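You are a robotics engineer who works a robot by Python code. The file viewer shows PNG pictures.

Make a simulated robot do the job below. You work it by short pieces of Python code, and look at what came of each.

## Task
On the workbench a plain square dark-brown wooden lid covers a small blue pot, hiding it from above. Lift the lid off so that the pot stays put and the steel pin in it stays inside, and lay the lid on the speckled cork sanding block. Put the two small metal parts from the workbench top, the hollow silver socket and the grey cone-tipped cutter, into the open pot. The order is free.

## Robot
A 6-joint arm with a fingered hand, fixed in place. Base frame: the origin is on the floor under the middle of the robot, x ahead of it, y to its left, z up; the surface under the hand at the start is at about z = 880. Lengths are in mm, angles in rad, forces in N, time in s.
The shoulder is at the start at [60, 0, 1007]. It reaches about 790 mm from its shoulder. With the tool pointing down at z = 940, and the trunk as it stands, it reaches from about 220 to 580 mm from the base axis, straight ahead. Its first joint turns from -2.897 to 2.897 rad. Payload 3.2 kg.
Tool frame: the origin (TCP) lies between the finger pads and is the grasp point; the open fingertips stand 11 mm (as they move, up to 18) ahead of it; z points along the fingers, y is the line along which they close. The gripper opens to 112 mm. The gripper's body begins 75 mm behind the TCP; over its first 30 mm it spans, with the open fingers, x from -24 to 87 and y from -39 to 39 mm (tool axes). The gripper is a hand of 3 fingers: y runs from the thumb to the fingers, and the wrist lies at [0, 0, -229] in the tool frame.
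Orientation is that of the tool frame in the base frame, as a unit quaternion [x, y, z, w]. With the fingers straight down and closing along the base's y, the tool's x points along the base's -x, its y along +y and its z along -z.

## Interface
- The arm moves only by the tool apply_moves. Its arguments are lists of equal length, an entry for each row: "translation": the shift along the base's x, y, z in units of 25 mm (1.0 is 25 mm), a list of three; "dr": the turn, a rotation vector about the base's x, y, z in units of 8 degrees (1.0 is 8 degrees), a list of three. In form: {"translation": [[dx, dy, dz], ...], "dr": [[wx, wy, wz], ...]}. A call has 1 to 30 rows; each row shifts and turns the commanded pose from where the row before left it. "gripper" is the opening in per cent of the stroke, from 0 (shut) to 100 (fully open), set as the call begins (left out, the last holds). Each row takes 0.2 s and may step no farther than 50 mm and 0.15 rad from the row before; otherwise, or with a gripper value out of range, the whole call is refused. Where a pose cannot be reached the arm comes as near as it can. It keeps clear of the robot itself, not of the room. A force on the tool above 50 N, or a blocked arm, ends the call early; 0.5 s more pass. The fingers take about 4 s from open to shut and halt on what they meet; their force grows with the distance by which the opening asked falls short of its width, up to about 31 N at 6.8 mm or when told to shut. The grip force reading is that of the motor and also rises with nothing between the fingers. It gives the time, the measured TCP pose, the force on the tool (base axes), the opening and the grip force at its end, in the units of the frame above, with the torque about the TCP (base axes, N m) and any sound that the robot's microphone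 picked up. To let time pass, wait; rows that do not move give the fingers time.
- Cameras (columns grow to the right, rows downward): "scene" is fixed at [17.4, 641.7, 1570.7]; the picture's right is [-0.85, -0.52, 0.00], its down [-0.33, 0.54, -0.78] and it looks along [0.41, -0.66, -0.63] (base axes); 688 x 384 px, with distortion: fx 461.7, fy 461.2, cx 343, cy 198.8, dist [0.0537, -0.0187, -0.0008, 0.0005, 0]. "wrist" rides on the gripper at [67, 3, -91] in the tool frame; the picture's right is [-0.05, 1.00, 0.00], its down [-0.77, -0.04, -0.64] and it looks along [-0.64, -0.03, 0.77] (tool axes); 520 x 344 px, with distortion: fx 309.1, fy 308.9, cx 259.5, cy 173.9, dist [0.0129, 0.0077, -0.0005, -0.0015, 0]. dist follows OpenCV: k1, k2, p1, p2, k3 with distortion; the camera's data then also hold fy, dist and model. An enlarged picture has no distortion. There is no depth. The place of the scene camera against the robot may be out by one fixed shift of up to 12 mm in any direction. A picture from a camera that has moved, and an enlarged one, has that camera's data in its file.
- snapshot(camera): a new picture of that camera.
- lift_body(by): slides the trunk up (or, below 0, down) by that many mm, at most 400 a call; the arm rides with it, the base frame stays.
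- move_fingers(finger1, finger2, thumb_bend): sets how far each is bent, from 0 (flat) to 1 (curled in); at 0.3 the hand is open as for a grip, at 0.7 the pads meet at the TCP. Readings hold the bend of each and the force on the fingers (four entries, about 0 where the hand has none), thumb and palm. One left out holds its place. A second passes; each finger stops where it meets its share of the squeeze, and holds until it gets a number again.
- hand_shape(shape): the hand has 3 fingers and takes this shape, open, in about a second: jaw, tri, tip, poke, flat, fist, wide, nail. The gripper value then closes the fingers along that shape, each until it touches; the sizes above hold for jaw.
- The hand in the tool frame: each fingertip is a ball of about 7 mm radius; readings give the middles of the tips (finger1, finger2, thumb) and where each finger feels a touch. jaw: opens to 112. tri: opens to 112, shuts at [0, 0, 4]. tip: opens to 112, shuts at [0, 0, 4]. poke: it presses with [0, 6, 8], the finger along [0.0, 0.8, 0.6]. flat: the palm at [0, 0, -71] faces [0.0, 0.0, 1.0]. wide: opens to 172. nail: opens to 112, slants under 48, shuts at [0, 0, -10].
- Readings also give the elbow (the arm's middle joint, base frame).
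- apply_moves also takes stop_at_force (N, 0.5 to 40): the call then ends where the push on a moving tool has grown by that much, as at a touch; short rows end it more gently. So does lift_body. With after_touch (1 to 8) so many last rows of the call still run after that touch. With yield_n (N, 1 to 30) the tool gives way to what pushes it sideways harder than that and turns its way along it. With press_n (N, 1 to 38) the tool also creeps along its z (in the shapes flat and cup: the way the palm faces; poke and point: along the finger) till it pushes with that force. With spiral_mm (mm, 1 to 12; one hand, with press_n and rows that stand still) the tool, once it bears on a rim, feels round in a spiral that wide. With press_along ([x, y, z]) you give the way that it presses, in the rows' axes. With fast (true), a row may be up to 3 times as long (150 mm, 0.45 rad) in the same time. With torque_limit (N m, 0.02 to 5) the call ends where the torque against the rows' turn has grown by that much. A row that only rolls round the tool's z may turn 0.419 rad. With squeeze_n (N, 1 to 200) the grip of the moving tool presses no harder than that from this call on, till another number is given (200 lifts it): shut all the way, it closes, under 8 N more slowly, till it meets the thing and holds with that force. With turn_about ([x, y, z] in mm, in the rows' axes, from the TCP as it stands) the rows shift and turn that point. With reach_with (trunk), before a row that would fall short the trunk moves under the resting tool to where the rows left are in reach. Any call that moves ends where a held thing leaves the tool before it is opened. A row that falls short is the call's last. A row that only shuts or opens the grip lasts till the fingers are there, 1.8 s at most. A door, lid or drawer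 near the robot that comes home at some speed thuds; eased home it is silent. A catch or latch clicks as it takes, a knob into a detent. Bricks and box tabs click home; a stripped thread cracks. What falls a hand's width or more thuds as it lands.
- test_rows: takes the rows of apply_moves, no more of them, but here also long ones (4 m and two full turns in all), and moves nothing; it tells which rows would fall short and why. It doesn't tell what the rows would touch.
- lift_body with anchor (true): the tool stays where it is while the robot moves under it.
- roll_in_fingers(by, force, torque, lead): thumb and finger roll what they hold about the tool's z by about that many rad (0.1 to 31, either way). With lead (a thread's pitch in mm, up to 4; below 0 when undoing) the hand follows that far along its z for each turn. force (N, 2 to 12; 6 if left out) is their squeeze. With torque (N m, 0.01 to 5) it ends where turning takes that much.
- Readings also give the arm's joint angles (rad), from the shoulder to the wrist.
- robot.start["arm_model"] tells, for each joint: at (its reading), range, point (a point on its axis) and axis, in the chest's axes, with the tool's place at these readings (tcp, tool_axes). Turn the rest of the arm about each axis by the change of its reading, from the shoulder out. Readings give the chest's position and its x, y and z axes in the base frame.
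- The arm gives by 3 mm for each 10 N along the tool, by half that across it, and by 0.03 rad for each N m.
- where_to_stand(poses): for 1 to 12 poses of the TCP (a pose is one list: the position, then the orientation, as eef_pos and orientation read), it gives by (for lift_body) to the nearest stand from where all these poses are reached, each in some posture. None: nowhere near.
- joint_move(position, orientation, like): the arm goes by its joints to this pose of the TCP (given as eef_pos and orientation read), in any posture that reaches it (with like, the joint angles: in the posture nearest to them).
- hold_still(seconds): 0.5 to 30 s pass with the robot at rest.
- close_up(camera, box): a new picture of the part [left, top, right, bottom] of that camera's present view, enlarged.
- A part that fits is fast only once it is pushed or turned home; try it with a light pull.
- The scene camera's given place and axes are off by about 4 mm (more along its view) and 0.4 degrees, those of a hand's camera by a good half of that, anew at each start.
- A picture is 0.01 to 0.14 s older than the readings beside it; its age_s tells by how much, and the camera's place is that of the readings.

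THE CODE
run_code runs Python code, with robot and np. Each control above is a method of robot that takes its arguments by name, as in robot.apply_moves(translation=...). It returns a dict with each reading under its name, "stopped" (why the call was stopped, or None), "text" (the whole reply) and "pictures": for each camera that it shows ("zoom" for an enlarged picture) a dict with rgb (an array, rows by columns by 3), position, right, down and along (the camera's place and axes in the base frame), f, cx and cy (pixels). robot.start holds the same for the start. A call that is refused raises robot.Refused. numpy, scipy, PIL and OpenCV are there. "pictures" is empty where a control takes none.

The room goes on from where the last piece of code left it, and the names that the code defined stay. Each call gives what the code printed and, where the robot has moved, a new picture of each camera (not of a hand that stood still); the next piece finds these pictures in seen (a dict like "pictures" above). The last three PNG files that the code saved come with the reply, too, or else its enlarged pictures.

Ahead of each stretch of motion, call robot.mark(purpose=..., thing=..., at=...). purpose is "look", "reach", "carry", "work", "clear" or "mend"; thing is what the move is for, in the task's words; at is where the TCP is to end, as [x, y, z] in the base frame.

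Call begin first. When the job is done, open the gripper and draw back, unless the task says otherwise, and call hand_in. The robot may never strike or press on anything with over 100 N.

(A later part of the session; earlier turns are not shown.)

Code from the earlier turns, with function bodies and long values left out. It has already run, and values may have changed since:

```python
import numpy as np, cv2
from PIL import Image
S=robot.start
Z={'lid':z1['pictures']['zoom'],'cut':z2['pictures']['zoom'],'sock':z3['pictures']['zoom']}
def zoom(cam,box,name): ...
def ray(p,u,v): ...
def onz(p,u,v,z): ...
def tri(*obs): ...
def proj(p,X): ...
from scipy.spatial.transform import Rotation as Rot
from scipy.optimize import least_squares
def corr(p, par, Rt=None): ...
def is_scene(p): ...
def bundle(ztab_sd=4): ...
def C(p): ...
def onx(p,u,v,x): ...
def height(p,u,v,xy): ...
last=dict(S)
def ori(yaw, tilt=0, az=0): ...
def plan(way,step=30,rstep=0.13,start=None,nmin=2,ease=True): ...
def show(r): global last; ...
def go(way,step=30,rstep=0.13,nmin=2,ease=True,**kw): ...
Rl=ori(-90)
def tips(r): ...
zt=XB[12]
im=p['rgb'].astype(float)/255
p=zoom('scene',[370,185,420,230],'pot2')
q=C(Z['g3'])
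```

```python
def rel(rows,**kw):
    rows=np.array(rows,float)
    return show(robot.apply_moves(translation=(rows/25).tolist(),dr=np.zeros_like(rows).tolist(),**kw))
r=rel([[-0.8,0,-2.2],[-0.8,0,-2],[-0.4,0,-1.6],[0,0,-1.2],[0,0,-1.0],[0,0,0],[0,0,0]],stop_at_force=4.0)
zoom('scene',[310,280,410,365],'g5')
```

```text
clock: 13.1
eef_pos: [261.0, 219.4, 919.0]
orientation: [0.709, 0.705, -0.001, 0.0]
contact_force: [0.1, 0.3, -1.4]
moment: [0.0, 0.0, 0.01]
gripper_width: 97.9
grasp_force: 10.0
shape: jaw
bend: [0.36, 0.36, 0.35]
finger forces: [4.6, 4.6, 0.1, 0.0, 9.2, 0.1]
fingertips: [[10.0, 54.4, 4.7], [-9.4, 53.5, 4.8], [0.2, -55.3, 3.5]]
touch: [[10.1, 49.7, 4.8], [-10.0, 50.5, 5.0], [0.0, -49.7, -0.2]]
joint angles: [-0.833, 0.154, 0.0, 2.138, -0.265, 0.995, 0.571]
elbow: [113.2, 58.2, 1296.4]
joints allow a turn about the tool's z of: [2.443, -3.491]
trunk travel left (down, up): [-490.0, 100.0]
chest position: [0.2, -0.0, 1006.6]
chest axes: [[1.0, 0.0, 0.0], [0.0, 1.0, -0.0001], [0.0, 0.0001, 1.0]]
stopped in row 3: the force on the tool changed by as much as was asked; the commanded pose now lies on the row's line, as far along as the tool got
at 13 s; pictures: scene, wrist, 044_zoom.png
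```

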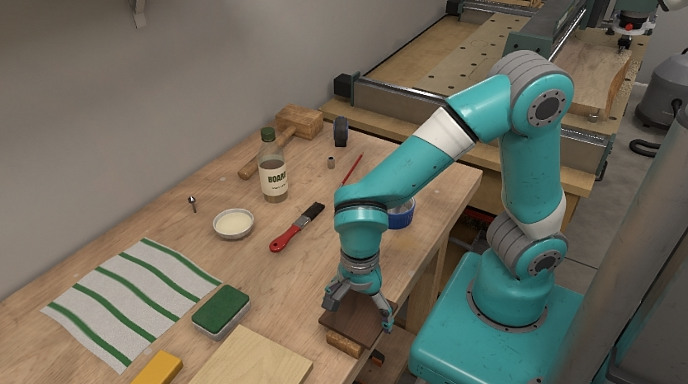

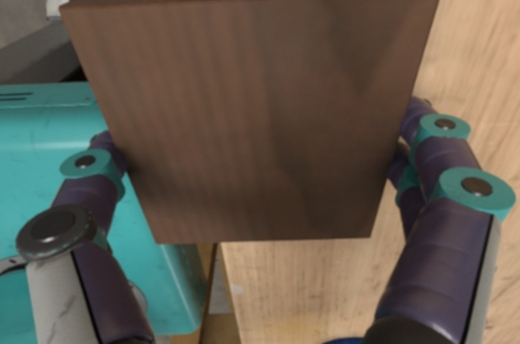

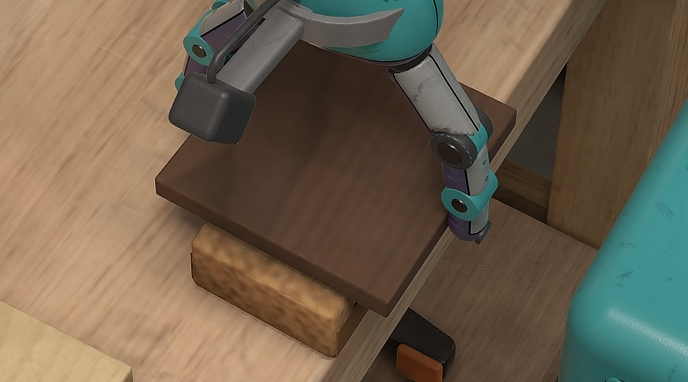

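```python
r=rel([[0,0,-1.2],[0,0,0],[0,0,0],[0,0,0]])
zoom('scene',[310,280,410,365],'g6')
p=zoom('scene',[318,315,382,362],'g6b')
im=p['rgb'].astype(float)/255
Image.fromarray((np.clip(im**0.55,0,1)*255).astype('uint8')).resize((1376,764),Image.LANCZOS).save('g6b.png')
```

```text
clock: 14.0
eef_pos: [261.5, 218.2, 916.6]
orientation: [0.709, 0.706, -0.001, 0.0]
contact_force: [0.2, -0.1, -0.1]
mean force: [-0.31, -0.2, 0.15]
moment: [0.0, -0.03, 0.0]
gripper_width: 97.9
grasp_force: 10.1
shape: jaw
bend: [0.36, 0.36, 0.35]
finger forces: [4.4, 4.6, 0.0, 0.1, 9.1, 0.0]
fingertips: [[10.0, 54.4, 4.7], [-9.4, 53.5, 4.8], [0.2, -55.3, 3.5]]
touch: [[9.7, 49.8, 4.9], [-10.4, 50.2, 5.1], [0.8, -49.7, -0.2]]
joint angles: [-0.829, 0.155, 0.0, 2.14, -0.264, 0.99, 0.571]
elbow: [113.2, 58.2, 1296.4]
joints allow a turn about the tool's z of: [2.443, -3.491]
trunk travel left (down, up): [-490.0, 100.0]
chest position: [0.1, -0.0, 1006.7]
chest axes: [[1.0, 0.0, 0.0001], [0.0, 1.0, -0.0001], [-0.0001, 0.0001, 1.0]]
at 14 s; pictures: scene, wrist, g6b.png
```

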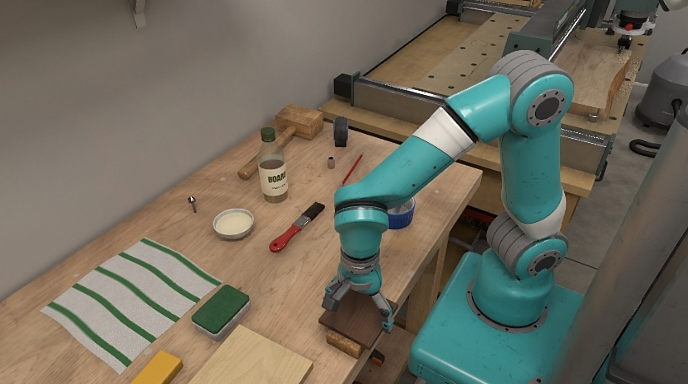

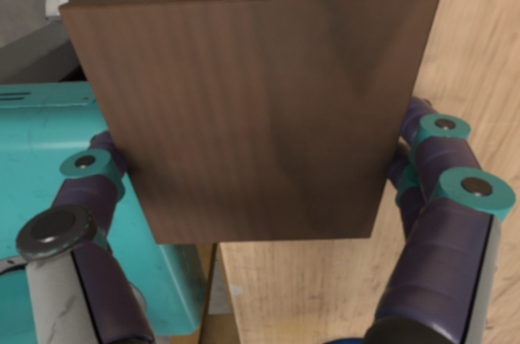

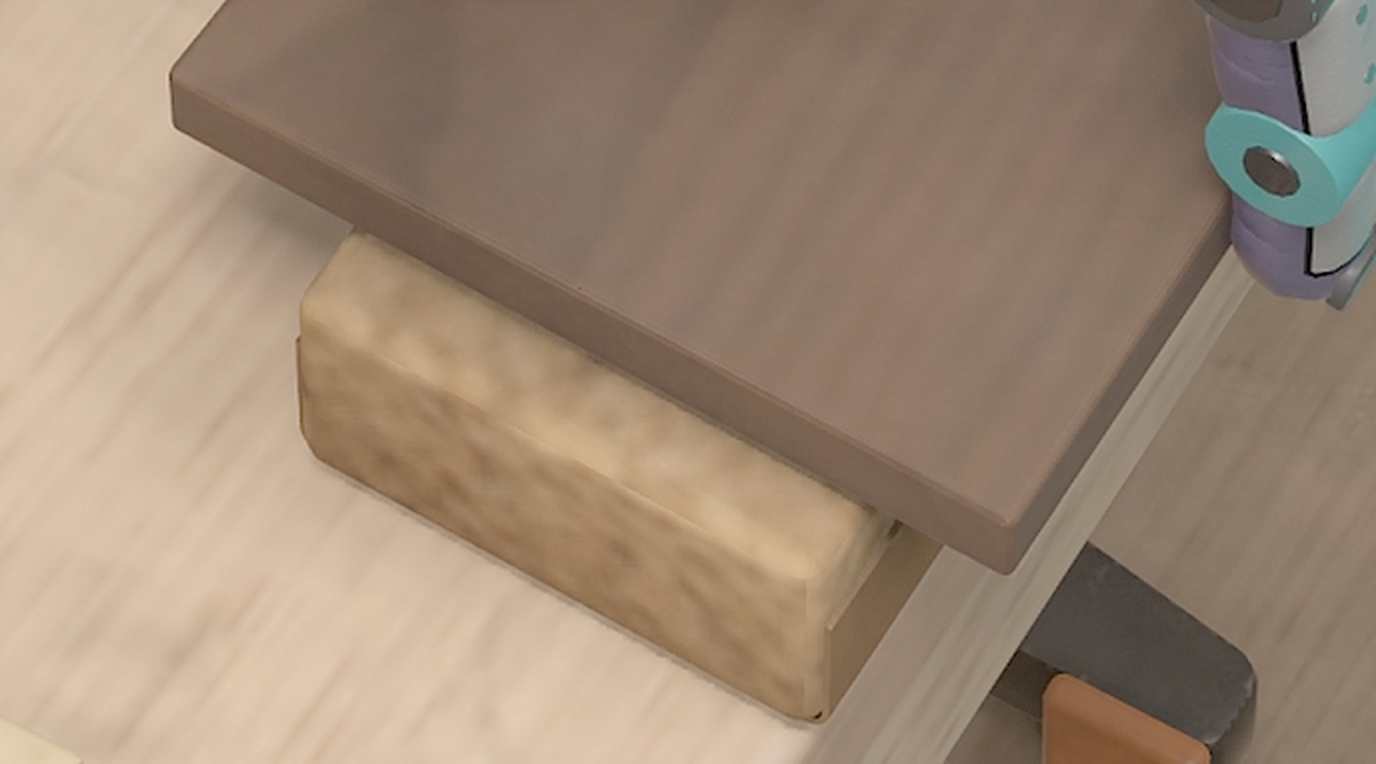

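```python
robot.mark(purpose='clear',thing='dark-brown wooden lid',at=[290,215,985])
r=rel([[0,0,0]],gripper=100)
if r['gripper_width']>109:
    r=go([([261.5,218.5,950],Rl),([290,215,985],ori(-100))],step=18)
zoom('scene',[310,280,410,365],'g7')
```

```text
clock: 15.2
eef_pos: [259.9, 218.4, 917.3]
orientation: [0.709, 0.705, -0.001, 0.0]
contact_force: [-0.3, -0.1, -0.9]
mean force: [-0.1, 0.09, 0.45]
moment: [0.01, 0.01, -0.02]
gripper_width: 112.1
grasp_force: 0.1
shape: jaw
bend: [0.3, 0.3, 0.28]
finger forces: [0.1, 0.1, 0.0, 0.0, 0.0, 0.0]
fingertips: [[10.1, 63.6, 5.3], [-10.0, 63.8, 4.9], [-0.1, -63.0, 4.2]]
joint angles: [-0.829, 0.157, 0.0, 2.142, -0.262, 0.986, 0.571]
elbow: [115.2, 59.1, 1296.9]
joints allow a turn about the tool's z of: [2.443, -3.491]
trunk travel left (down, up): [-490.0, 100.0]
chest position: [0.2, -0.0, 1006.7]
chest axes: [[1.0, 0.0, 0.0001], [0.0, 1.0, -0.0001], [-0.0001, 0.0001, 1.0]]
clock: 17.1
eef_pos: [291.7, 216.0, 984.6]
orientation: [0.765, 0.644, 0.001, 0.001]
contact_force: [-0.2, 0.0, 0.4]
moment: [-0.01, 0.0, -0.01]
gripper_width: 112.1
grasp_force: 0.0
shape: jaw
bend: [0.3, 0.3, 0.27]
finger forces: [0.0, 0.1, 0.1, 0.0, 0.1, 0.1]
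fingertips: [[10.1, 63.6, 5.3], [-9.3, 62.3, 4.3], [-0.1, -63.0, 4.2]]
joint angles: [-0.75, 0.108, 0.0, 1.915, -0.37, 1.318, 0.555]
elbow: [109.6, 46.0, 1295.6]
joints allow a turn about the tool's z of: [2.443, -3.491]
trunk travel left (down, up): [-490.0, 100.0]
chest position: [0.2, -0.0, 1006.7]
chest axes: [[1.0, 0.0, 0.0], [0.0, 1.0, -0.0001], [0.0, 0.0001, 1.0]]
at 17 s; pictures: scene, wrist, 052_zoom.png
```

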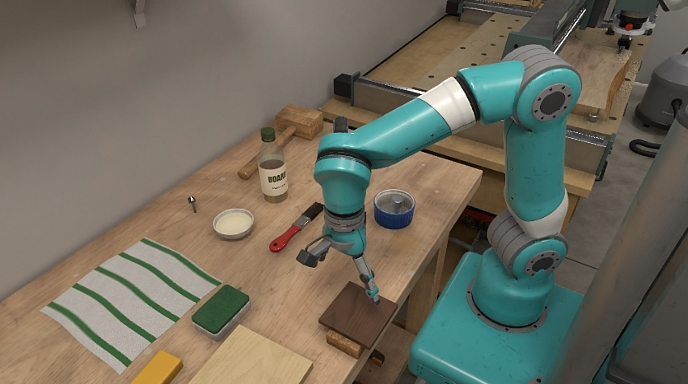

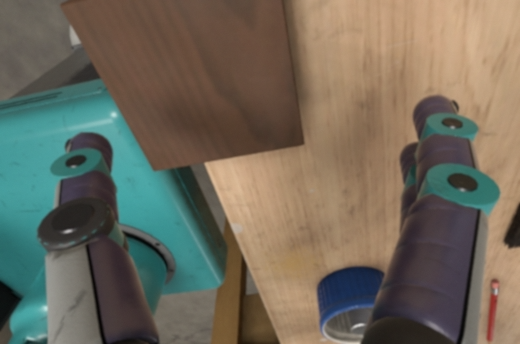

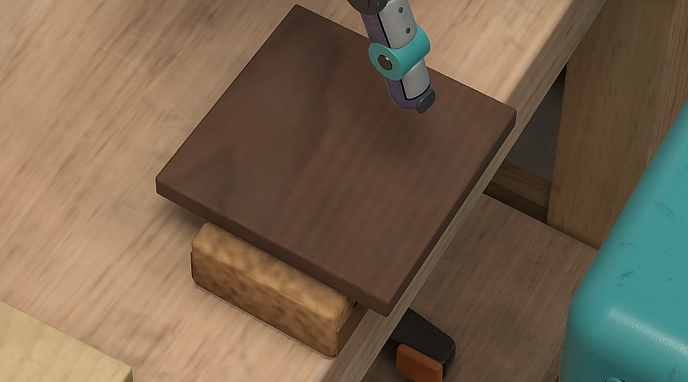

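```python
p=zoom('scene',[368,184,422,232],'pot3')
Image.fromarray(p['rgb']).resize((1376,764),Image.LANCZOS).save('pot3.png')
p=zoom('scene',[180,190,206,216],'cut3')
im=p['rgb'].astype(float)/255
Image.fromarray((np.clip(im**0.6,0,1)*255).astype('uint8')).resize((1376,764),Image.LANCZOS).save('cut3.png')
```

```text
at 17 s; pictures: pot3.png, cut3.png
```

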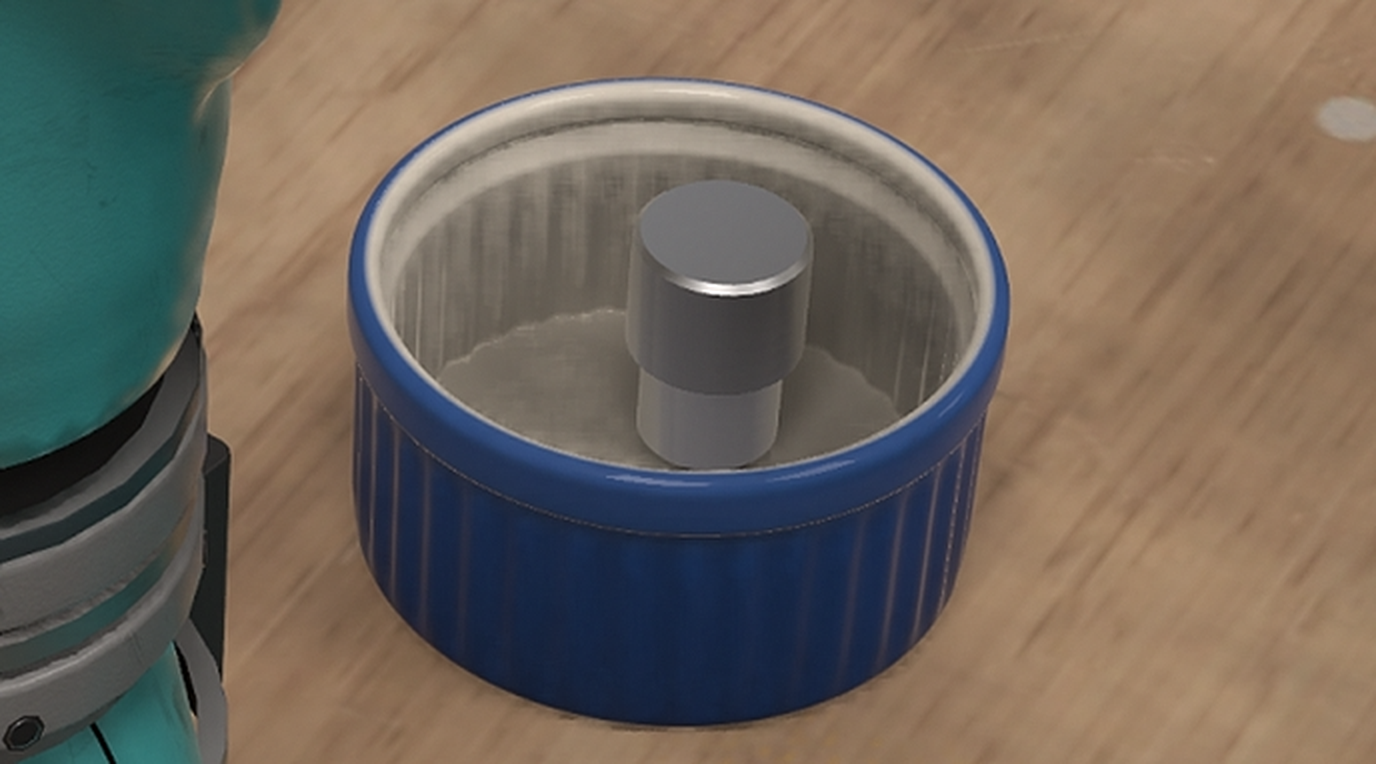

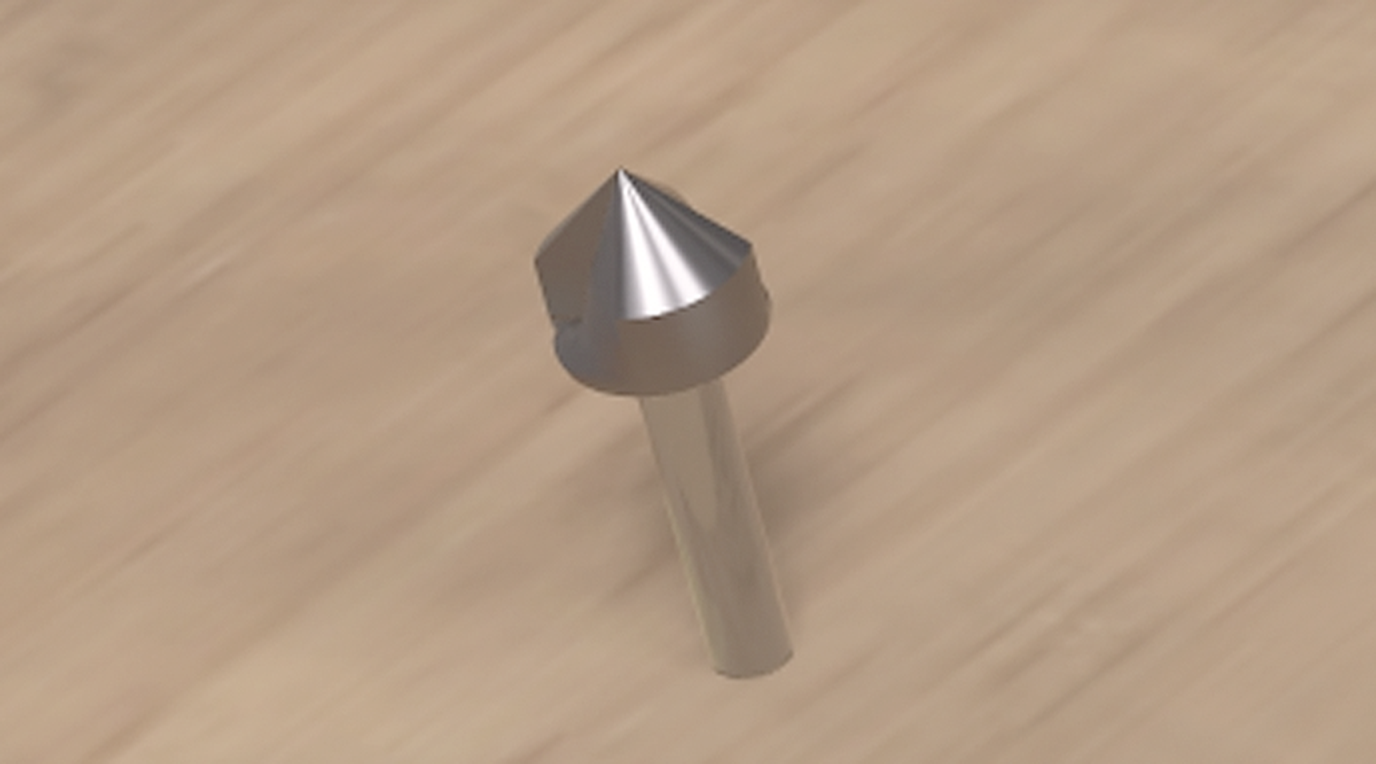

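```python
q=C(Z['pot3'])
def circ(q,px,z,sc=2):
    Pn=np.array([onz(q,(u-.5)/sc,(v-.5)/sc,z)[:2] for u,v in px])
    A=np.c_[2*Pn,np.ones(len(Pn))]; s=np.linalg.lstsq(A,(Pn**2).sum(1),rcond=None)[0]
    rr=np.sqrt(s[2]+s[:2]@s[:2]); return s[:2],round(rr,1),np.abs(np.linalg.norm(Pn-s[:2],axis=1)-rr).max().round(1)
print('rim outer',circ(q,[(349,285),(1009,295),(660,78),(450,135),(900,147)],926))
print('rim inner',circ(q,[(690,471),(500,426),(900,420),(385,270),(975,290),(660,116)],926.5))
print('foot',circ(q,[(680,725),(450,655),(900,650),(358,530),(968,530)],882))
for z in (883,885,887): print('floor',z,circ(q,[(445,366),(520,326),(610,308),(815,345),(870,380),(900,420)],z))
for z in (918,920,922,924,926): print('pin top',z,circ(q,[(641,230),(807,236),(724,181),(724,284),(670,270),(780,270)],z))
for z in (884,886,888,890): print('pin foot',z,circ(q,[(637,425),(778,428),(705,468),(660,456),(755,456)],z))
for z in (900,903,906): print('pin step',z,circ(q,[(627,335),(805,342),(715,394),(660,380),(775,379)],z))
q=C(Z['cut3'])
b=onz(q,752/2,653/2,zt);print('base',b)
print('tip',height(q,622/2,167/2,b[:2]))
for z in (910,912,914): print('head low',z,circ(q,[(555,350),(590,386),(650,395),(720,376),(768,320)],z))
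for z in (917,919,921): print('head up',z,circ(q,[(536,262),(622,320),(670,313),(710,294),(751,246)],z))
```

```text
rim outer (array([339. , -68.7]), np.float64(44.9), np.float64(0.9))
rim inner (array([338.4, -67.3]), np.float64(39.1), np.float64(1.3))
foot (array([339.9, -70.6]), np.float64(42.8), np.float64(0.9))
floor 883 (array([343. , -77.2]), np.float64(37.5), np.float64(0.4))
floor 885 (array([342.1, -75. ]), np.float64(37.4), np.float64(0.4))
floor 887 (array([341.1, -72.9]), np.float64(37.3), np.float64(0.4))
pin top 918 (array([343. , -90.9]), np.float64(11.4), np.float64(0.4))
pin top 920 (array([342. , -88.6]), np.float64(11.4), np.float64(0.4))
pin top 922 (array([341. , -86.3]), np.float64(11.4), np.float64(0.4))
pin top 924 (array([340., -84.]), np.float64(11.3), np.float64(0.4))
pin top 926 (array([339.1, -81.8]), np.float64(11.3), np.float64(0.4))
pin foot 884 (array([342.4, -89.8]), np.float64(10.1), np.float64(0.3))
pin foot 886 (array([341.5, -87.7]), np.float64(10.0), np.float64(0.3))
pin foot 888 (array([340.5, -85.5]), np.float64(10.0), np.float64(0.3))
pin foot 890 (array([339.6, -83.4]), np.float64(10.0), np.float64(0.3))
pin step 900 (array([342.3, -89.8]), np.float64(12.5), np.float64(0.4))
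pin step 903 (array([340.9, -86.5]), np.float64(12.4), np.float64(0.4))
pin step 906 (array([339.4, -83.2]), np.float64(12.4), np.float64(0.4))
base [728.  151.5 880.6]
tip [728.  151.4 928.7]
head low 910 (array([731.4, 149.2]), np.float64(7.9), np.float64(0.1))
head low 912 (array([729.3, 150.8]), np.float64(7.8), np.float64(0.1))
head low 914 (array([727.1, 152.3]), np.float64(7.8), np.float64(0.1))
head up 917 (array([731.8, 148.9]), np.float64(7.9), np.float64(0.1))
head up 919 (array([729.6, 150.4]), np.float64(7.9), np.float64(0.1))
head up 921 (array([727.4, 151.9]), np.float64(7.9), np.float64(0.1))
at 17 s; pictures: none, as the robot has not moved
```

```python
AM=S['arm_model']
def fk(qj,chest=np.array([0.2,0,1006.7])):
    Rm=np.eye(3);t=np.zeros(3);Pp=[];Ax=[]
    for i in range(7):
        a=np.array(AM['axis'][i]);p=np.array(AM['point'][i])
        Pp.append(Rm@p+t+chest);Ax.append(Rm@a)
        Ri=Rot.from_rotvec(a*(qj[i]-AM['at'][i])).as_matrix()
        t=t+Rm@(p-Ri@p);Rm=Rm@Ri
    return Rm@np.array(AM['tcp'])+t+chest,Rm@np.array(AM['tool_axes']).T,Pp,Ax
def ik(p,R,q0):
    def f(x):
        X,Rm,_,_=fk(x); return np.r_[X-p,200*(Rot.from_matrix(Rm)*R.inv()).as_rotvec(),x[2]*100]
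    s=least_squares(f,q0); return s.x,np.abs(s.fun).max()
def sim(rows,start=None,q0=None):
    p,R=start if start else (np.array(last['eef_pos'],float),Rot.from_quat(last['orientation']))
    p=np.array(p,float); qj=np.array(last['joint angles']) if q0 is None else q0
    for t,d in zip(rows['translation'],rows['dr']):
        p=p+np.array(t)*25;R=Rot.from_rotvec(np.radians(np.array(d)*8))*R
        qj,e=ik(p,R,qj);X,Rm,Pp,Ax=fk(qj)
        w=Pp[5];b=w-70*Ax[5];cam=p+R.apply([67,3,-91])
        db=lambda X:np.hypot(np.linalg.norm(X[:2]-[611,6]),max(0,X[2]-1060))
        print(p,np.round(qj,2).tolist(),'err %.1f'%e,'bottle: tcp %d wrist %d bulge %d cam %d'%(db(p),db(w),db(b),db(cam)))
    return (p,R),qj
pw=zoom('scene',[290,110,430,260],'wr')
X,Rm,Pp,Ax=fk(last['joint angles']);print(X,last['eef_pos'])
print([proj(C(pw),Pp[5]-k*Ax[5]) for k in (0,35,70)],pw['f']/np.linalg.norm(Pp[5]-pw['position']))
Rc=ori(-188,50,-8); Hc=np.array([728,151.5,917.]); pre=Hc-Rc.apply([0,0,45]);print(pre)
rows=plan([([600,170,1000],ori(-178,44,-8)),(pre,Rc)],step=30)
print(len(rows['dr']),robot.test_rows(**rows)['text'])
st,qj=sim(rows)
sim(plan([(Hc,Rc)],start=st),st,qj)
print(robot.test_rows(**plan([([600,170,1000],ori(-178,44,-8)),(pre,Rc),(Hc,Rc),(Hc+[-5,0,40],Rc)],step=30))['text'])
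```

```text
[291.2 215.1 984.8] [291.7, 216.0, 984.6]
[array([304.6, 136.1]), array([314.4,  77.2]), array([323.9,  20.5])] 1.8988200380308653
[693.9 156.3 945.9]
18 every row is in reach
fingertips at the last pose, as now bent (base frame): [[694.0, 92.0, 950.0], [681.0, 95.0, 935.0], [704.0, 219.0, 943.0]]
[300.5 214.7 985.9] [-0.73, 0.11, 0.0, 1.91, -0.37, 1.29, 0.58] err 0.0 bottle: tcp 374 wrist 407 bulge 380 cam 402
[319.3 211.8 988.4] [-0.7, 0.11, -0.0, 1.9, -0.36, 1.24, 0.65] err 0.0 bottle: tcp 356 wrist 397 bulge 372 cam 384
[344.4 208.  991.2] [-0.65, 0.12, 0.0, 1.88, -0.36, 1.17, 0.74] err 0.0 bottle: tcp 334 wrist 384 bulge 363 cam 360
[369.4 204.3 993.5] [-0.61, 0.13, 0.0, 1.87, -0.36, 1.1, 0.84] err 0.0 bottle: tcp 312 wrist 372 bulge 353 cam 337
[394.4 200.5 995.4] [-0.58, 0.15, -0.0, 1.85, -0.36, 1.02, 0.96] err 0.0 bottle: tcp 291 wrist 361 bulge 344 cam 315
[419.4 196.8 996.9] [-0.55, 0.17, 0.0, 1.83, -0.38, 0.95, 1.08] err 0.0 bottle: tcp 270 wrist 349 bulge 334 cam 294
[444.3 193.1 998. ] [-0.53, 0.2, 0.0, 1.81, -0.41, 0.88, 1.22] err 0.0 bottle: tcp 250 wrist 338 bulge 325 cam 274
[469.2 189.4 998.8] [-0.51, 0.24, 0.0, 1.78, -0.45, 0.81, 1.38] err 0.0 bottle: tcp 231 wrist 327 bulge 315 cam 256
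[494.  185.7 999.4] [-0.5, 0.28, 0.0, 1.75, -0.52, 0.75, 1.55] err 0.0 bottle: tcp 214 wrist 316 bulge 306 cam 238
[518.8 182.  999.7] [-0.49, 0.33, -0.0, 1.71, -0.6, 0.71, 1.74] err 0.0 bottle: tcp 198 wrist 305 bulge 298 cam 223
[543.6 178.3 999.9] [-0.48, 0.38, -0.0, 1.66, -0.7, 0.68, 1.93] err 0.0 bottle: tcp 185 wrist 294 bulge 290 cam 208
[ 568.3  174.7 1000. ] [-0.47, 0.44, -0.0, 1.59, -0.81, 0.67, 2.13] err 0.0 bottle: tcp 173 wrist 284 bulge 283 cam 196
[ 593.1  171.  1000. ] [-0.47, 0.5, 0.0, 1.51, -0.92, 0.69, 2.31] err 0.0 bottle: tcp 165 wrist 274 bulge 276 cam 186
[617.7 167.4 996.9] [-0.45, 0.57, -0.0, 1.43, -0.96, 0.68, 2.38] err 0.0 bottle: tcp 161 wrist 258 bulge 262 cam 177
[642.4 163.8 984.6] [-0.42, 0.65, -0.0, 1.36, -0.98, 0.64, 2.45] err 0.0 bottle: tcp 160 wrist 238 bulge 240 cam 168
[666.9 160.2 966.7] [-0.4, 0.74, -0.0, 1.28, -1.03, 0.6, 2.54] err 0.0 bottle: tcp 164 wrist 218 bulge 218 cam 161
[685.3 157.5 952.3] [-0.38, 0.81, -0.0, 1.21, -1.05, 0.58, 2.61] err 0.0 bottle: tcp 168 wrist 205 bulge 201 cam 160
[693.9 156.3 945.9] [-0.37, 0.85, -0.0, 1.17, -1.07, 0.57, 2.63] err 0.0 bottle: tcp 171 wrist 199 bulge 194 cam 161
[700.3 155.4 940.5] [-0.37, 0.88, 0.0, 1.13, -1.05, 0.57, 2.61] err 0.0 bottle: tcp 174 wrist 195 bulge 187 cam 162
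[710.9 153.9 931.5] [-0.36, 0.93, -0.0, 1.07, -1.02, 0.58, 2.57] err 0.0 bottle: tcp 178 wrist 188 bulge 175 cam 165
[721.6 152.4 922.4] [-0.35, 0.99, 0.0, 0.99, -0.99, 0.58, 2.52] err 0.0 bottle: tcp 183 wrist 182 bulge 164 cam 169
[728.  151.5 917. ] [-0.34, 1.02, 0.0, 0.94, -0.96, 0.59, 2.49] err 0.0 bottle: tcp 186 wrist 179 bulge 157 cam 171
every row is in reach
fingertips at the last pose, as now bent (base frame): [[723.0, 87.0, 961.0], [710.0, 90.0, 946.0], [733.0, 214.0, 954.0]]
at 17 s; pictures: scene, wrist, 056_zoom.png
```

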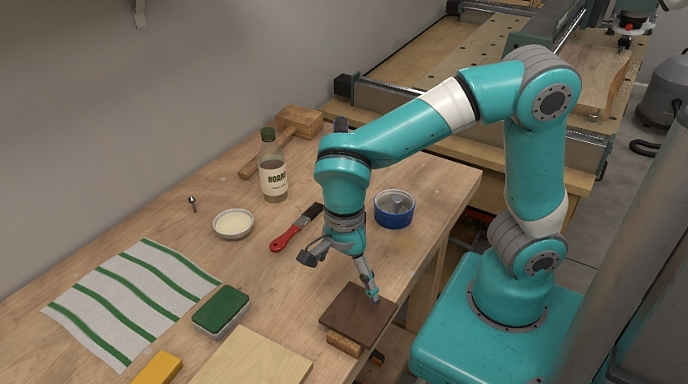

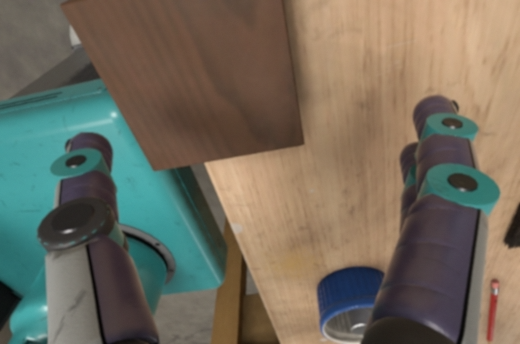

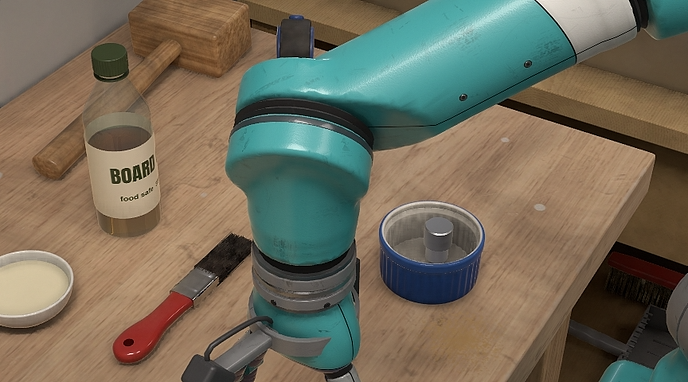

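```python
Rc=ori(-180,48,0); pre=Hc-Rc.apply([0,0,42])
way=[([600,162,1000],ori(-170,42,0)),(pre,Rc)]
t=robot.test_rows(**plan(way+[(Hc,Rc),(Hc+[-5,0,40],Rc)],step=30))['text'];print(t)
if t.startswith('every row'):
    robot.mark(purpose='reach',thing='grey cone-tipped cutter',at=Hc.tolist())
    r=go(way,step=30,gripper=36)
    print(pre)
    zoom('scene',[160,150,260,225],'c1')
    zoom('wrist',[160,40,360,172],'wc1')
```

```text
every row is in reach
fingertips at the last pose, as now bent (base frame): [[732.0, 88.0, 961.0], [718.0, 89.0, 946.0], [724.0, 215.0, 954.0]]
clock: 20.9
eef_pos: [693.8, 151.1, 943.4]
orientation: [0.913, 0.001, 0.408, 0.0]
contact_force: [0.2, -0.1, -0.8]
moment: [0.01, -0.03, 0.06]
gripper_width: 40.6
grasp_force: 0.1
shape: jaw
bend: [0.56, 0.56, 0.55]
finger forces: [0.0, 0.1, 0.0, 0.1, 0.0, 0.0]
fingertips: [[10.0, 27.3, 3.9], [-9.9, 27.1, 3.8], [-0.4, -27.7, 3.2]]
joint angles: [-0.312, 0.824, 0.0, 1.211, -0.789, 0.426, 2.32]
elbow: [288.5, 74.9, 1181.5]
joints allow a turn about the tool's z of: [0.698, -5.236]
trunk travel left (down, up): [-490.0, 100.0]
chest position: [0.1, -0.0, 1006.7]
chest axes: [[1.0, 0.0, 0.0001], [0.0, 1.0, -0.0001], [-0.0001, 0.0001, 1.0]]
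[696.8 151.5 945.1]
at 21 s; pictures: scene, wrist, 062_zoom.png, 063_zoom.png
```

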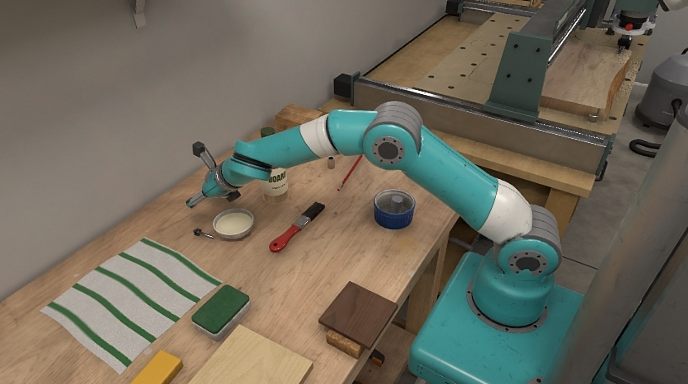

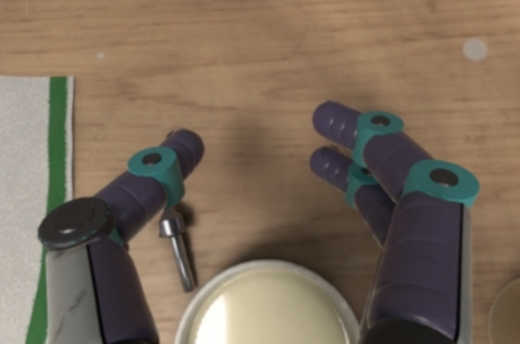

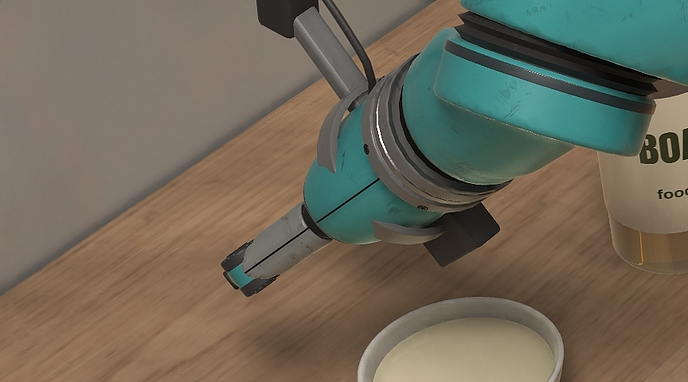

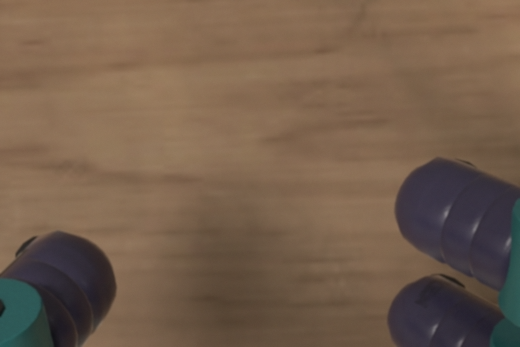

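```python
W2=seen['wrist']
zoom('scene',[180,200,270,255],'c2')
zoom('wrist',[110,195,270,305],'wc2')
zoom('scene',[186,220,222,246],'c3')
```

```text
at 22 s; pictures: 065_zoom.png, 066_zoom.png, 067_zoom.png
```

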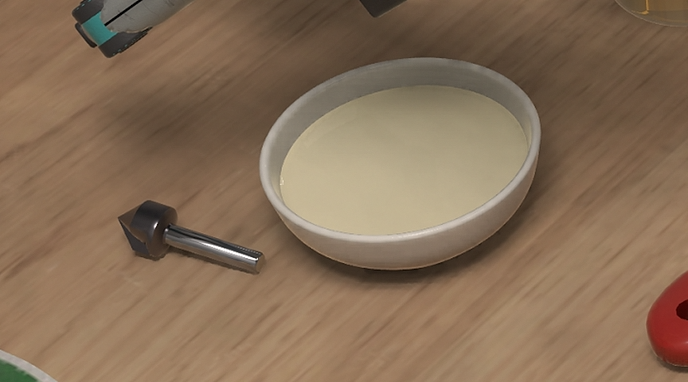

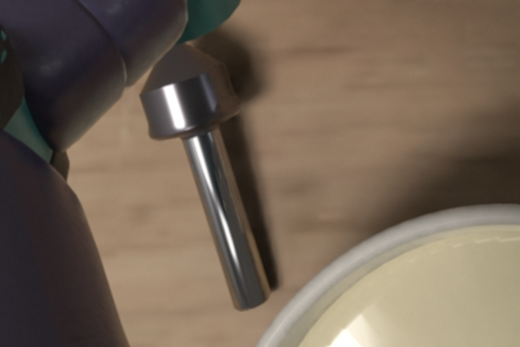

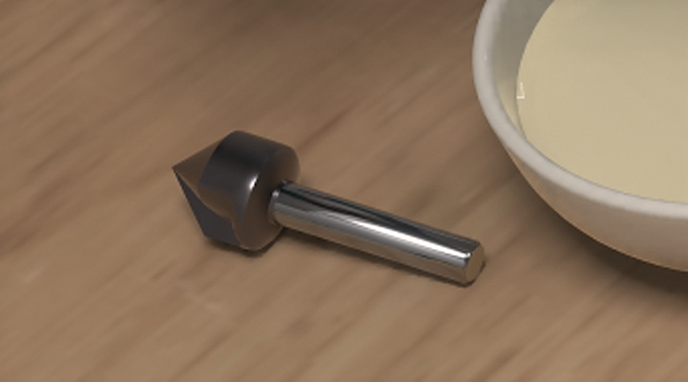

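```python
q=C(Z['c3']);w=C(Z['wc2'])
print('end',tri((q,474,262),(w,252,301)))
print('neck',tri((q,281,202),(w,200,126)))
print('scene only: end',onz(q,474,262,zt+3),'neck',onz(q,281,202,zt+7.9),'tip',onz(q,173,167,zt+10.3))
print('wrist only: end',onz(w,252,301,zt+3),'neck',onz(w,200,126,zt+7.9),'head',onz(w,190,100,zt+8.4),[onz(w,u,v,zt+8.4) for u,v in [(140,95),(149,132),(239,106),(226,66)]])
q2=C(Z['c2'])
for z in (898,901,904,907): print('dish',z,circ(q2,[(260,165),(541,125),(420,57),(370,241),(300,100),(500,195),(290,218)],z,1),circ(C(W2),[(176,340),(200,290),(265,259),(330,283),(357,320)],z,1))
print('towel corner',onz(C(W2),73,76,zt),onz(C(W2),72,190,zt))
a=Z['c3']['rgb'].astype(float); b=zoom('scene',[186,220,222,246],'c3b')['rgb'].astype(float)
print(np.abs(cv2.GaussianBlur(a-b,(0,0),3)).max())
p=zoom('scene',[180,130,290,215],'hand3')
print([proj(C(p),t) for t in tips(last)])
```

```text
end (array([632.8, 193.4, 883.2]), [0.4, 0.4])
neck (array([662.4, 201.5, 886.9]), [0.5, 0.5])
scene only: end [632.1 193.4 883.6] neck [660.4 202.3 888.5] tip [676.9 206.8 890.9]
wrist only: end [633.2 193.6 883.6] neck [662.8 201.4 888.5] head [667.2 203.  889. ] [array([668.3, 211.7, 889. ]), array([662.1, 210. , 889. ]), array([666. , 194.6, 889. ]), array([672.8, 196.9, 889. ])]
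dish 898 (array([619.4, 141.7]), np.float64(42.6), np.float64(1.2)) (array([605.4, 151.2]), np.float64(45.1), np.float64(0.1))
dish 901 (array([616.8, 144. ]), np.float64(42.4), np.float64(1.2)) (array([606.6, 151.1]), np.float64(44.3), np.float64(0.1))
dish 904 (array([614.1, 146.2]), np.float64(42.2), np.float64(1.2)) (array([607.8, 151.1]), np.float64(43.4), np.float64(0.1))
dish 907 (array([611.4, 148.5]), np.float64(42.0), np.float64(1.2)) (array([609., 151.]), np.float64(42.5), np.float64(0.1))
towel corner [759.6 265.2 880.6] [689.8 261.6 880.6]
0.8614286423735529
[array([215.4, 250.8]), array([240.7, 283.6]), array([145.9, 328.8])]
at 22 s; pictures: 068_zoom.png, 069_zoom.png
```

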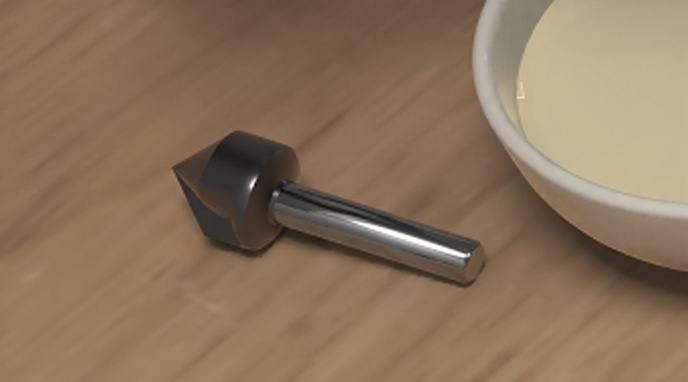

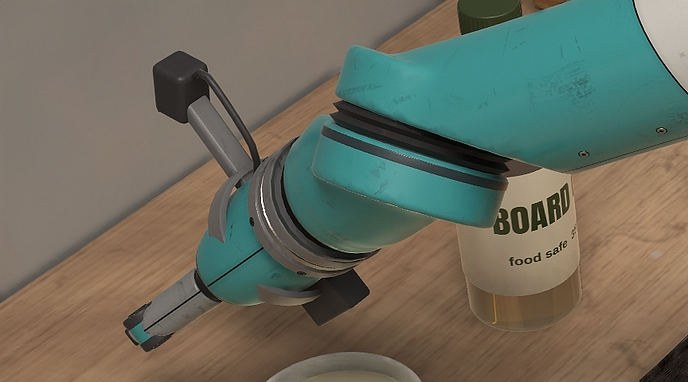

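```python
w=C(W2);Rn=Rot.from_quat(last['orientation']);pn=np.array(last['eef_pos'])
print(W2['position'],pn+Rn.apply([67,3,-91]))
def ontool(w,u,v,x):
    o,d=ray(w,u,v);o=Rn.inv().apply(o-pn);d=Rn.inv().apply(d);return o+d*(x-o[0])/d[0]
print('f1 tip',ontool(w,331,119,10),'f2 tip',ontool(w,326,162,-10),'th tip',ontool(w,187,147,0))
for x in (17,19,21,23): print(x,'f1 J3',ontool(w,380,121,x),'J2',ontool(w,444,177,x))
for x in (8,10,12,14): print(x,'th J3',ontool(w,151,159,x),'J2',ontool(w,75,215,x))
o,d=ray(C(Z['hand3']),335,300)
for y in (151,130,110): print('block',Rn.inv().apply(o+d*(y-o[1])/d[1]-pn))
Hc=np.array([666.5,202.8,888.7])
for tilt in (22,24,26,28,30,32):
    R=ori(-180+18+20,tilt,18)
    t=robot.test_rows(**plan([(Hc+[0,0,40],R),(Hc+[-3,-1,5],R)]))['text'];print(tilt,t)
```

```text
[ 670.7  148.1 1054.7] [ 670.7  148.1 1054. ]
f1 tip [10.  26.   5.2] f2 tip [-10.   26.1   5.9] th tip [  0.  -28.4   5.6]
17 f1 J3 [17.  37.7 -9.5] J2 [ 17.   44.7 -36.7]
19 f1 J3 [ 19.   36.3 -12.9] J2 [ 19.  43. -39.]
21 f1 J3 [ 21.   34.9 -16.2] J2 [ 21.   41.3 -41.3]
23 f1 J3 [ 23.   33.5 -19.6] J2 [ 23.   39.6 -43.6]
8 th J3 [  8.  -35.3 -12.5] J2 [  8.  -48.9 -36.6]
10 th J3 [ 10.  -34.  -15.2] J2 [ 10.  -47.2 -38.5]
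12 th J3 [ 12.  -32.7 -18. ] J2 [ 12.  -45.4 -40.5]
14 th J3 [ 14.  -31.4 -20.8] J2 [ 14.  -43.6 -42.4]
block [ -37.2   -0.1 -100.7]
block [-39.6  21.  -66.2]
block [-41.9  41.  -33.3]
22 would fall short: row 8 (row 8: the arm is stretched; short by 6.0 mm and 0.087 rad; another posture of the arm reaches the last pose; with reach_with the robot looks for a place from which the rows are in reach)
fingertips at the last pose, as now bent (base frame): [[689.0, 187.0, 898.0], [675.0, 175.0, 891.0], [649.0, 224.0, 888.0]]
24 every row is in reach
fingertips at the last pose, as now bent (base frame): [[689.0, 187.0, 899.0], [675.0, 175.0, 891.0], [649.0, 224.0, 888.0]]
26 every row is in reach
fingertips at the last pose, as now bent (base frame): [[689.0, 187.0, 899.0], [675.0, 175.0, 891.0], [650.0, 225.0, 888.0]]
28 every row is in reach
fingertips at the last pose, as now bent (base frame): [[689.0, 187.0, 900.0], [675.0, 175.0, 891.0], [650.0, 225.0, 888.0]]
30 every row is in reach
fingertips at the last pose, as now bent (base frame): [[689.0, 187.0, 901.0], [675.0, 175.0, 891.0], [650.0, 225.0, 887.0]]
32 every row is in reach
fingertips at the last pose, as now bent (base frame): [[689.0, 186.0, 901.0], [675.0, 175.0, 891.0], [650.0, 225.0, 887.0]]
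at 22 s; pictures: scene, wrist
```

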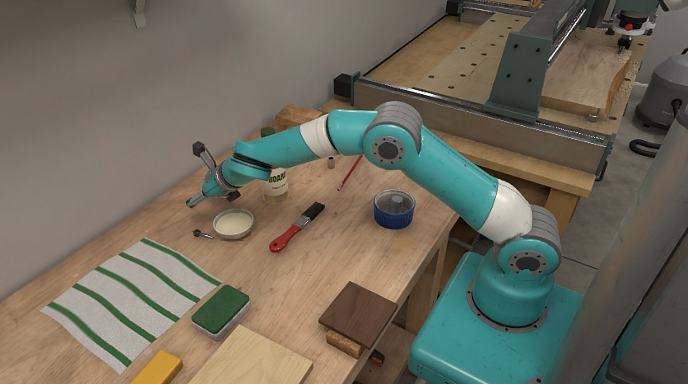

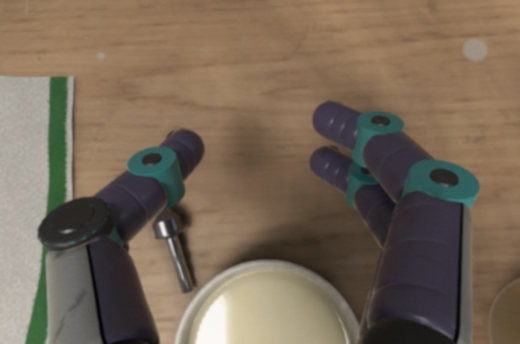

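```python
import time
a=zoom('wrist',[110,195,270,305],'wc3')
time.sleep(3)
b=zoom('wrist',[110,195,270,305],'wc4')
print(np.abs(cv2.GaussianBlur(a['rgb'].astype(float)-b['rgb'],(0,0),3)).max(), a['position'],b['position'],Z['wc2']['position'])
zoom('scene',[186,220,222,246],'c4')
```

```text
1.1707805937440439 [ 670.6  148.1 1054.8] [ 670.6  148.1 1054.8] [ 670.6  148.1 1054.8]
at 22 s; pictures: 077_zoom.png, 078_zoom.png, 079_zoom.png
```

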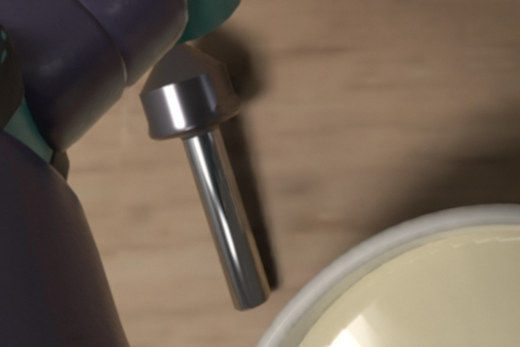

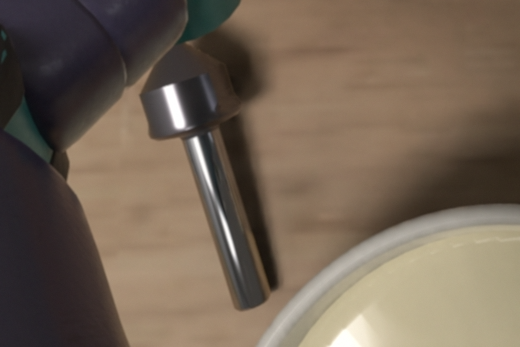

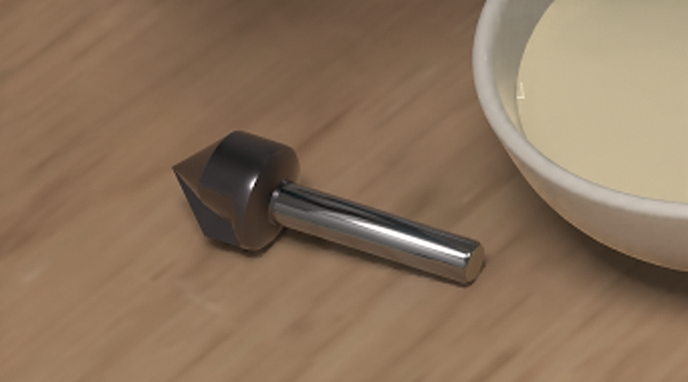

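```python
from scipy.optimize import minimize
E=np.array([632.8,193.5,883.5]);Hc=np.array([666.7,202.8,888.9]);ax=(Hc-E)/np.linalg.norm(Hc-E)
prof=np.array([[-36.2,0],[-36.2,2.85],[-3.65,2.85],[-3.65,7.9],[3.65,7.9],[11.85,0]])
def closest(Pn,H=Hc,ax=ax):
    d=Pn-H;s=d@ax;rv=d-np.outer(s,ax);rr=np.linalg.norm(rv,axis=1);Q=np.c_[s,rr]
    best=np.full(len(Pn),1e9);bp=np.zeros((len(Pn),2))
    for a,b in zip(prof[:-1],prof[1:]):
        t=np.clip((Q-a)@(b-a)/((b-a)@(b-a)),0,1);c=a+np.outer(t,b-a);dd=np.linalg.norm(Q-c,axis=1)
        m=dd<best;best[m]=dd[m];bp[m]=c[m]
    return best,H+np.outer(bp[:,0],ax)+rv/rr[:,None]*bp[:,1:2],bp
ys=np.arange(27,3,-0.1)
def grasp(p,R,verbose=False):
    Cn=[];N=[];Y=[]
    for x,sg,z in((10,1,4),(-10,1,4),(0,-1,3.3)):
        Pn=p+R.apply(np.c_[np.full(len(ys),x),sg*ys,np.full(len(ys),z)])
        d,c,bp=closest(Pn);k=np.argmax(d<7)
        if d[k]>=7: return 90
        Cn.append(c[k]);N.append((c[k]-Pn[k])/d[k]);Y.append(ys[k])
        if verbose: print('  y',round(ys[k],1),'contact s,r',bp[k],'z',round(c[k][2],1),'n',np.round(N[-1],2).tolist())
    Cn=np.array(Cn);N=np.array(N)
    yv=R.apply([0,1,0])
    u1=Cn[2]-Cn[0];u2=Cn[2]-Cn[1];u1/=-(u1@yv);u2/=-(u2@yv);e=Cn[1]-Cn[0];e/=np.linalg.norm(e)
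    best=90
    for a in (0.35,0.5,0.65):
        k=np.linspace(-0.3,0.6,19)[:,None]
        F=[a*u1+k*e,(1-a)*u2-k*e,-(a*u1+(1-a)*u2)+0*k]
        ang=np.max([np.degrees(np.arccos(np.clip(f@n/np.linalg.norm(f,axis=1),-1,1))) for f,n in zip(F,N)],axis=0)
        best=min(best,ang.min())
    return best
def fingers(p,R,op):
    k=(40.6-op)/2
    f=np.array([[27.3-k,3.9],[35.5-.78*k,-14.5+.1*k],[42-.35*k,-40+.15*k],[27,-75]]);t=np.array([[-27.7+k,3.2],[-34+.85*k,-15],[-46+.4*k,-40+.2*k],[-27,-75]])
    out=[]
    for x,ch in((10,f),(-10,f),(0,t)):
        for i,(r0,r1) in enumerate(((7,8),(8,9),(10,10))):
            for s in np.linspace(0,1,6): yz=ch[i]*(1-s)+ch[i+1]*s; out.append([x,yz[0],yz[1],r0+(r1-r0)*s])
        out.append([x,*ch[1],10]);out.append([x,*ch[2],12])
    out=np.array(out);return p+R.apply(out[:,:3]),out[:,3]
def dishclear(p,R,op):
    Pn,rad=fingers(p,R,op);rr=np.linalg.norm(Pn[:,:2]-[610,150.5],axis=1)
    return (np.hypot(np.maximum(rr-43,0),np.maximum(Pn[:,2]-908.5,0))-rad).min()
def pose(tilt,psi,dx,dy=0,gap=1.0,az=18):
    R=ori(-180+az+psi,tilt,az)
    low=min(R.apply([[-10,12,4],[0,-15,3.3],[10,12,4]])[:,2])
    zc=zt+7+gap-low
    p0=Hc-R.apply([dx,dy,0]);zv=R.apply([0,0,1]);return p0+zv*(zc-p0[2])/zv[2],R
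for psi in (-5,0,5,10,15,20,25,30):
    row=[]
    for dx in (-5,-4,-3,-2,-1,0,1,2,3):
        p,R=pose(26,psi,dx);row.append(int(grasp(p,R)))
    p,R=pose(26,psi,-1)
    print(psi,row,p,'dish',[dishclear(p,R,o).round(1) for o in (40,30,16)],'depth',R.inv().apply(Hc-p))
```

```text
-5 [31, 23, 18, 21, 29, 38, 33, 31, 33] [664.  201.8 897.1] dish [np.float64(-4.2), np.float64(-3.9), np.float64(-3.6)] depth [-1.  -0.   8.6]
0 [33, 26, 20, 17, 22, 37, 32, 29, 30] [664.2 202.  896.6] dish [np.float64(-1.0), np.float64(-1.1), np.float64(-1.4)] depth [-1.   0.   8.1]
5 [35, 28, 24, 19, 20, 24, 32, 31, 32] [664.4 202.1 896.1] dish [np.float64(2.3), np.float64(1.7), np.float64(1.2)] depth [-1.  -0.   7.6]
10 [37, 31, 26, 22, 19, 19, 22, 31, 39] [664.6 202.3 895.6] dish [np.float64(5.3), np.float64(4.7), np.float64(3.8)] depth [-1. -0.  7.]
15 [39, 33, 29, 25, 21, 18, 15, 23, 46] [664.8 202.4 895.1] dish [np.float64(8.5), np.float64(7.6), np.float64(6.6)] depth [-1.   0.   6.4]
20 [41, 36, 31, 27, 23, 20, 16, 21, 52] [665.  202.6 894.6] dish [np.float64(11.5), np.float64(10.4), np.float64(9.3)] depth [-1.   0.   5.8]
25 [45, 40, 35, 30, 26, 23, 19, 28, 41] [665.  202.7 894.4] dish [np.float64(14.5), np.float64(13.1), np.float64(11.5)] depth [-1.  -0.   5.7]
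30 [43, 43, 40, 36, 32, 28, 27, 40, 49] [664.7 202.7 894.9] dish [np.float64(17.1), np.float64(15.4), np.float64(13.4)] depth [-1.  -0.   6.2]
at 22 s; pictures: none, as the robot has not moved
```

```python
pg,Rg=pose(27,14,-0.5);print(pg)
pre=pg+[-2,-0.5,22]
way=[([670,193,934],ori(-153,30,15)),(pre,Rg)]
rows=plan(way,step=14,rstep=0.1)
p=np.array(last['eef_pos']);R=Rot.from_quat(last['orientation']);cl=[]
for t,d in zip(rows['translation'],rows['dr']):
    p=p+np.array(t)*25;R=Rot.from_rotvec(np.radians(np.array(d)*8))*R;cl.append(dishclear(p,R,40))
print(np.array(cl))
st,qj=sim(rows);sim(plan([(pg,Rg)],start=st),st,qj)
t=robot.test_rows(**plan(way+[(pg+[3,1,-3],Rg)]))['text'];print(t)
```

```text
[664.1 202.1 895.3]
[38.6 37.7 34.9 32.  29.2 26.2 22.3 16.6 14.1]
[692.6 154.1 943.4] [-0.31, 0.82, -0.0, 1.21, -0.73, 0.44, 2.23] err 0.0 bottle: tcp 169 wrist 173 bulge 158 cam 157
[689.9 160.4 943.1] [-0.31, 0.83, -0.0, 1.17, -0.58, 0.49, 2.01] err 0.0 bottle: tcp 173 wrist 173 bulge 153 cam 165
[685.9 168.3 942.1] [-0.31, 0.84, 0.0, 1.11, -0.45, 0.57, 1.77] err 0.0 bottle: tcp 178 wrist 174 bulge 150 cam 176
[681.7 175.7 940.6] [-0.31, 0.87, -0.0, 1.04, -0.37, 0.68, 1.57] err 0.0 bottle: tcp 183 wrist 175 bulge 148 cam 186
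[677.3 182.7 938.5] [-0.31, 0.9, 0.0, 0.96, -0.32, 0.79, 1.4] err 0.0 bottle: tcp 188 wrist 177 bulge 147 cam 196
[672.7 189.3 935.8] [-0.31, 0.94, -0.0, 0.86, -0.3, 0.92, 1.25] err 0.0 bottle: tcp 193 wrist 179 bulge 147 cam 206
[667.9 195.5 931.2] [-0.32, 0.98, 0.0, 0.78, -0.3, 1.03, 1.13] err 0.0 bottle: tcp 197 wrist 181 bulge 147 cam 214
[664.  199.7 922. ] [-0.32, 1.0, -0.0, 0.76, -0.3, 1.06, 1.08] err 0.0 bottle: tcp 200 wrist 181 bulge 144 cam 220
[662.1 201.6 917.3] [-0.32, 1.01, 0.0, 0.75, -0.29, 1.07, 1.05] err 0.0 bottle: tcp 202 wrist 180 bulge 142 cam 222
[662.6 201.7 911.3] [-0.32, 1.01, 0.0, 0.76, -0.29, 1.05, 1.06] err 0.0 bottle: tcp 202 wrist 178 bulge 138 cam 223
[663.5 201.9 901.3] [-0.32, 1.02, 0.0, 0.78, -0.28, 1.02, 1.07] err 0.0 bottle: tcp 202 wrist 176 bulge 133 cam 223
[664.1 202.1 895.3] [-0.32, 1.03, -0.0, 0.78, -0.27, 1.0, 1.07] err 0.0 bottle: tcp 203 wrist 174 bulge 130 cam 223
every row is in reach
fingertips at the last pose, as now bent (base frame): [[691.0, 186.0, 897.0], [676.0, 176.0, 888.0], [655.0, 228.0, 888.0]]
at 22 s; pictures: scene, wrist
```

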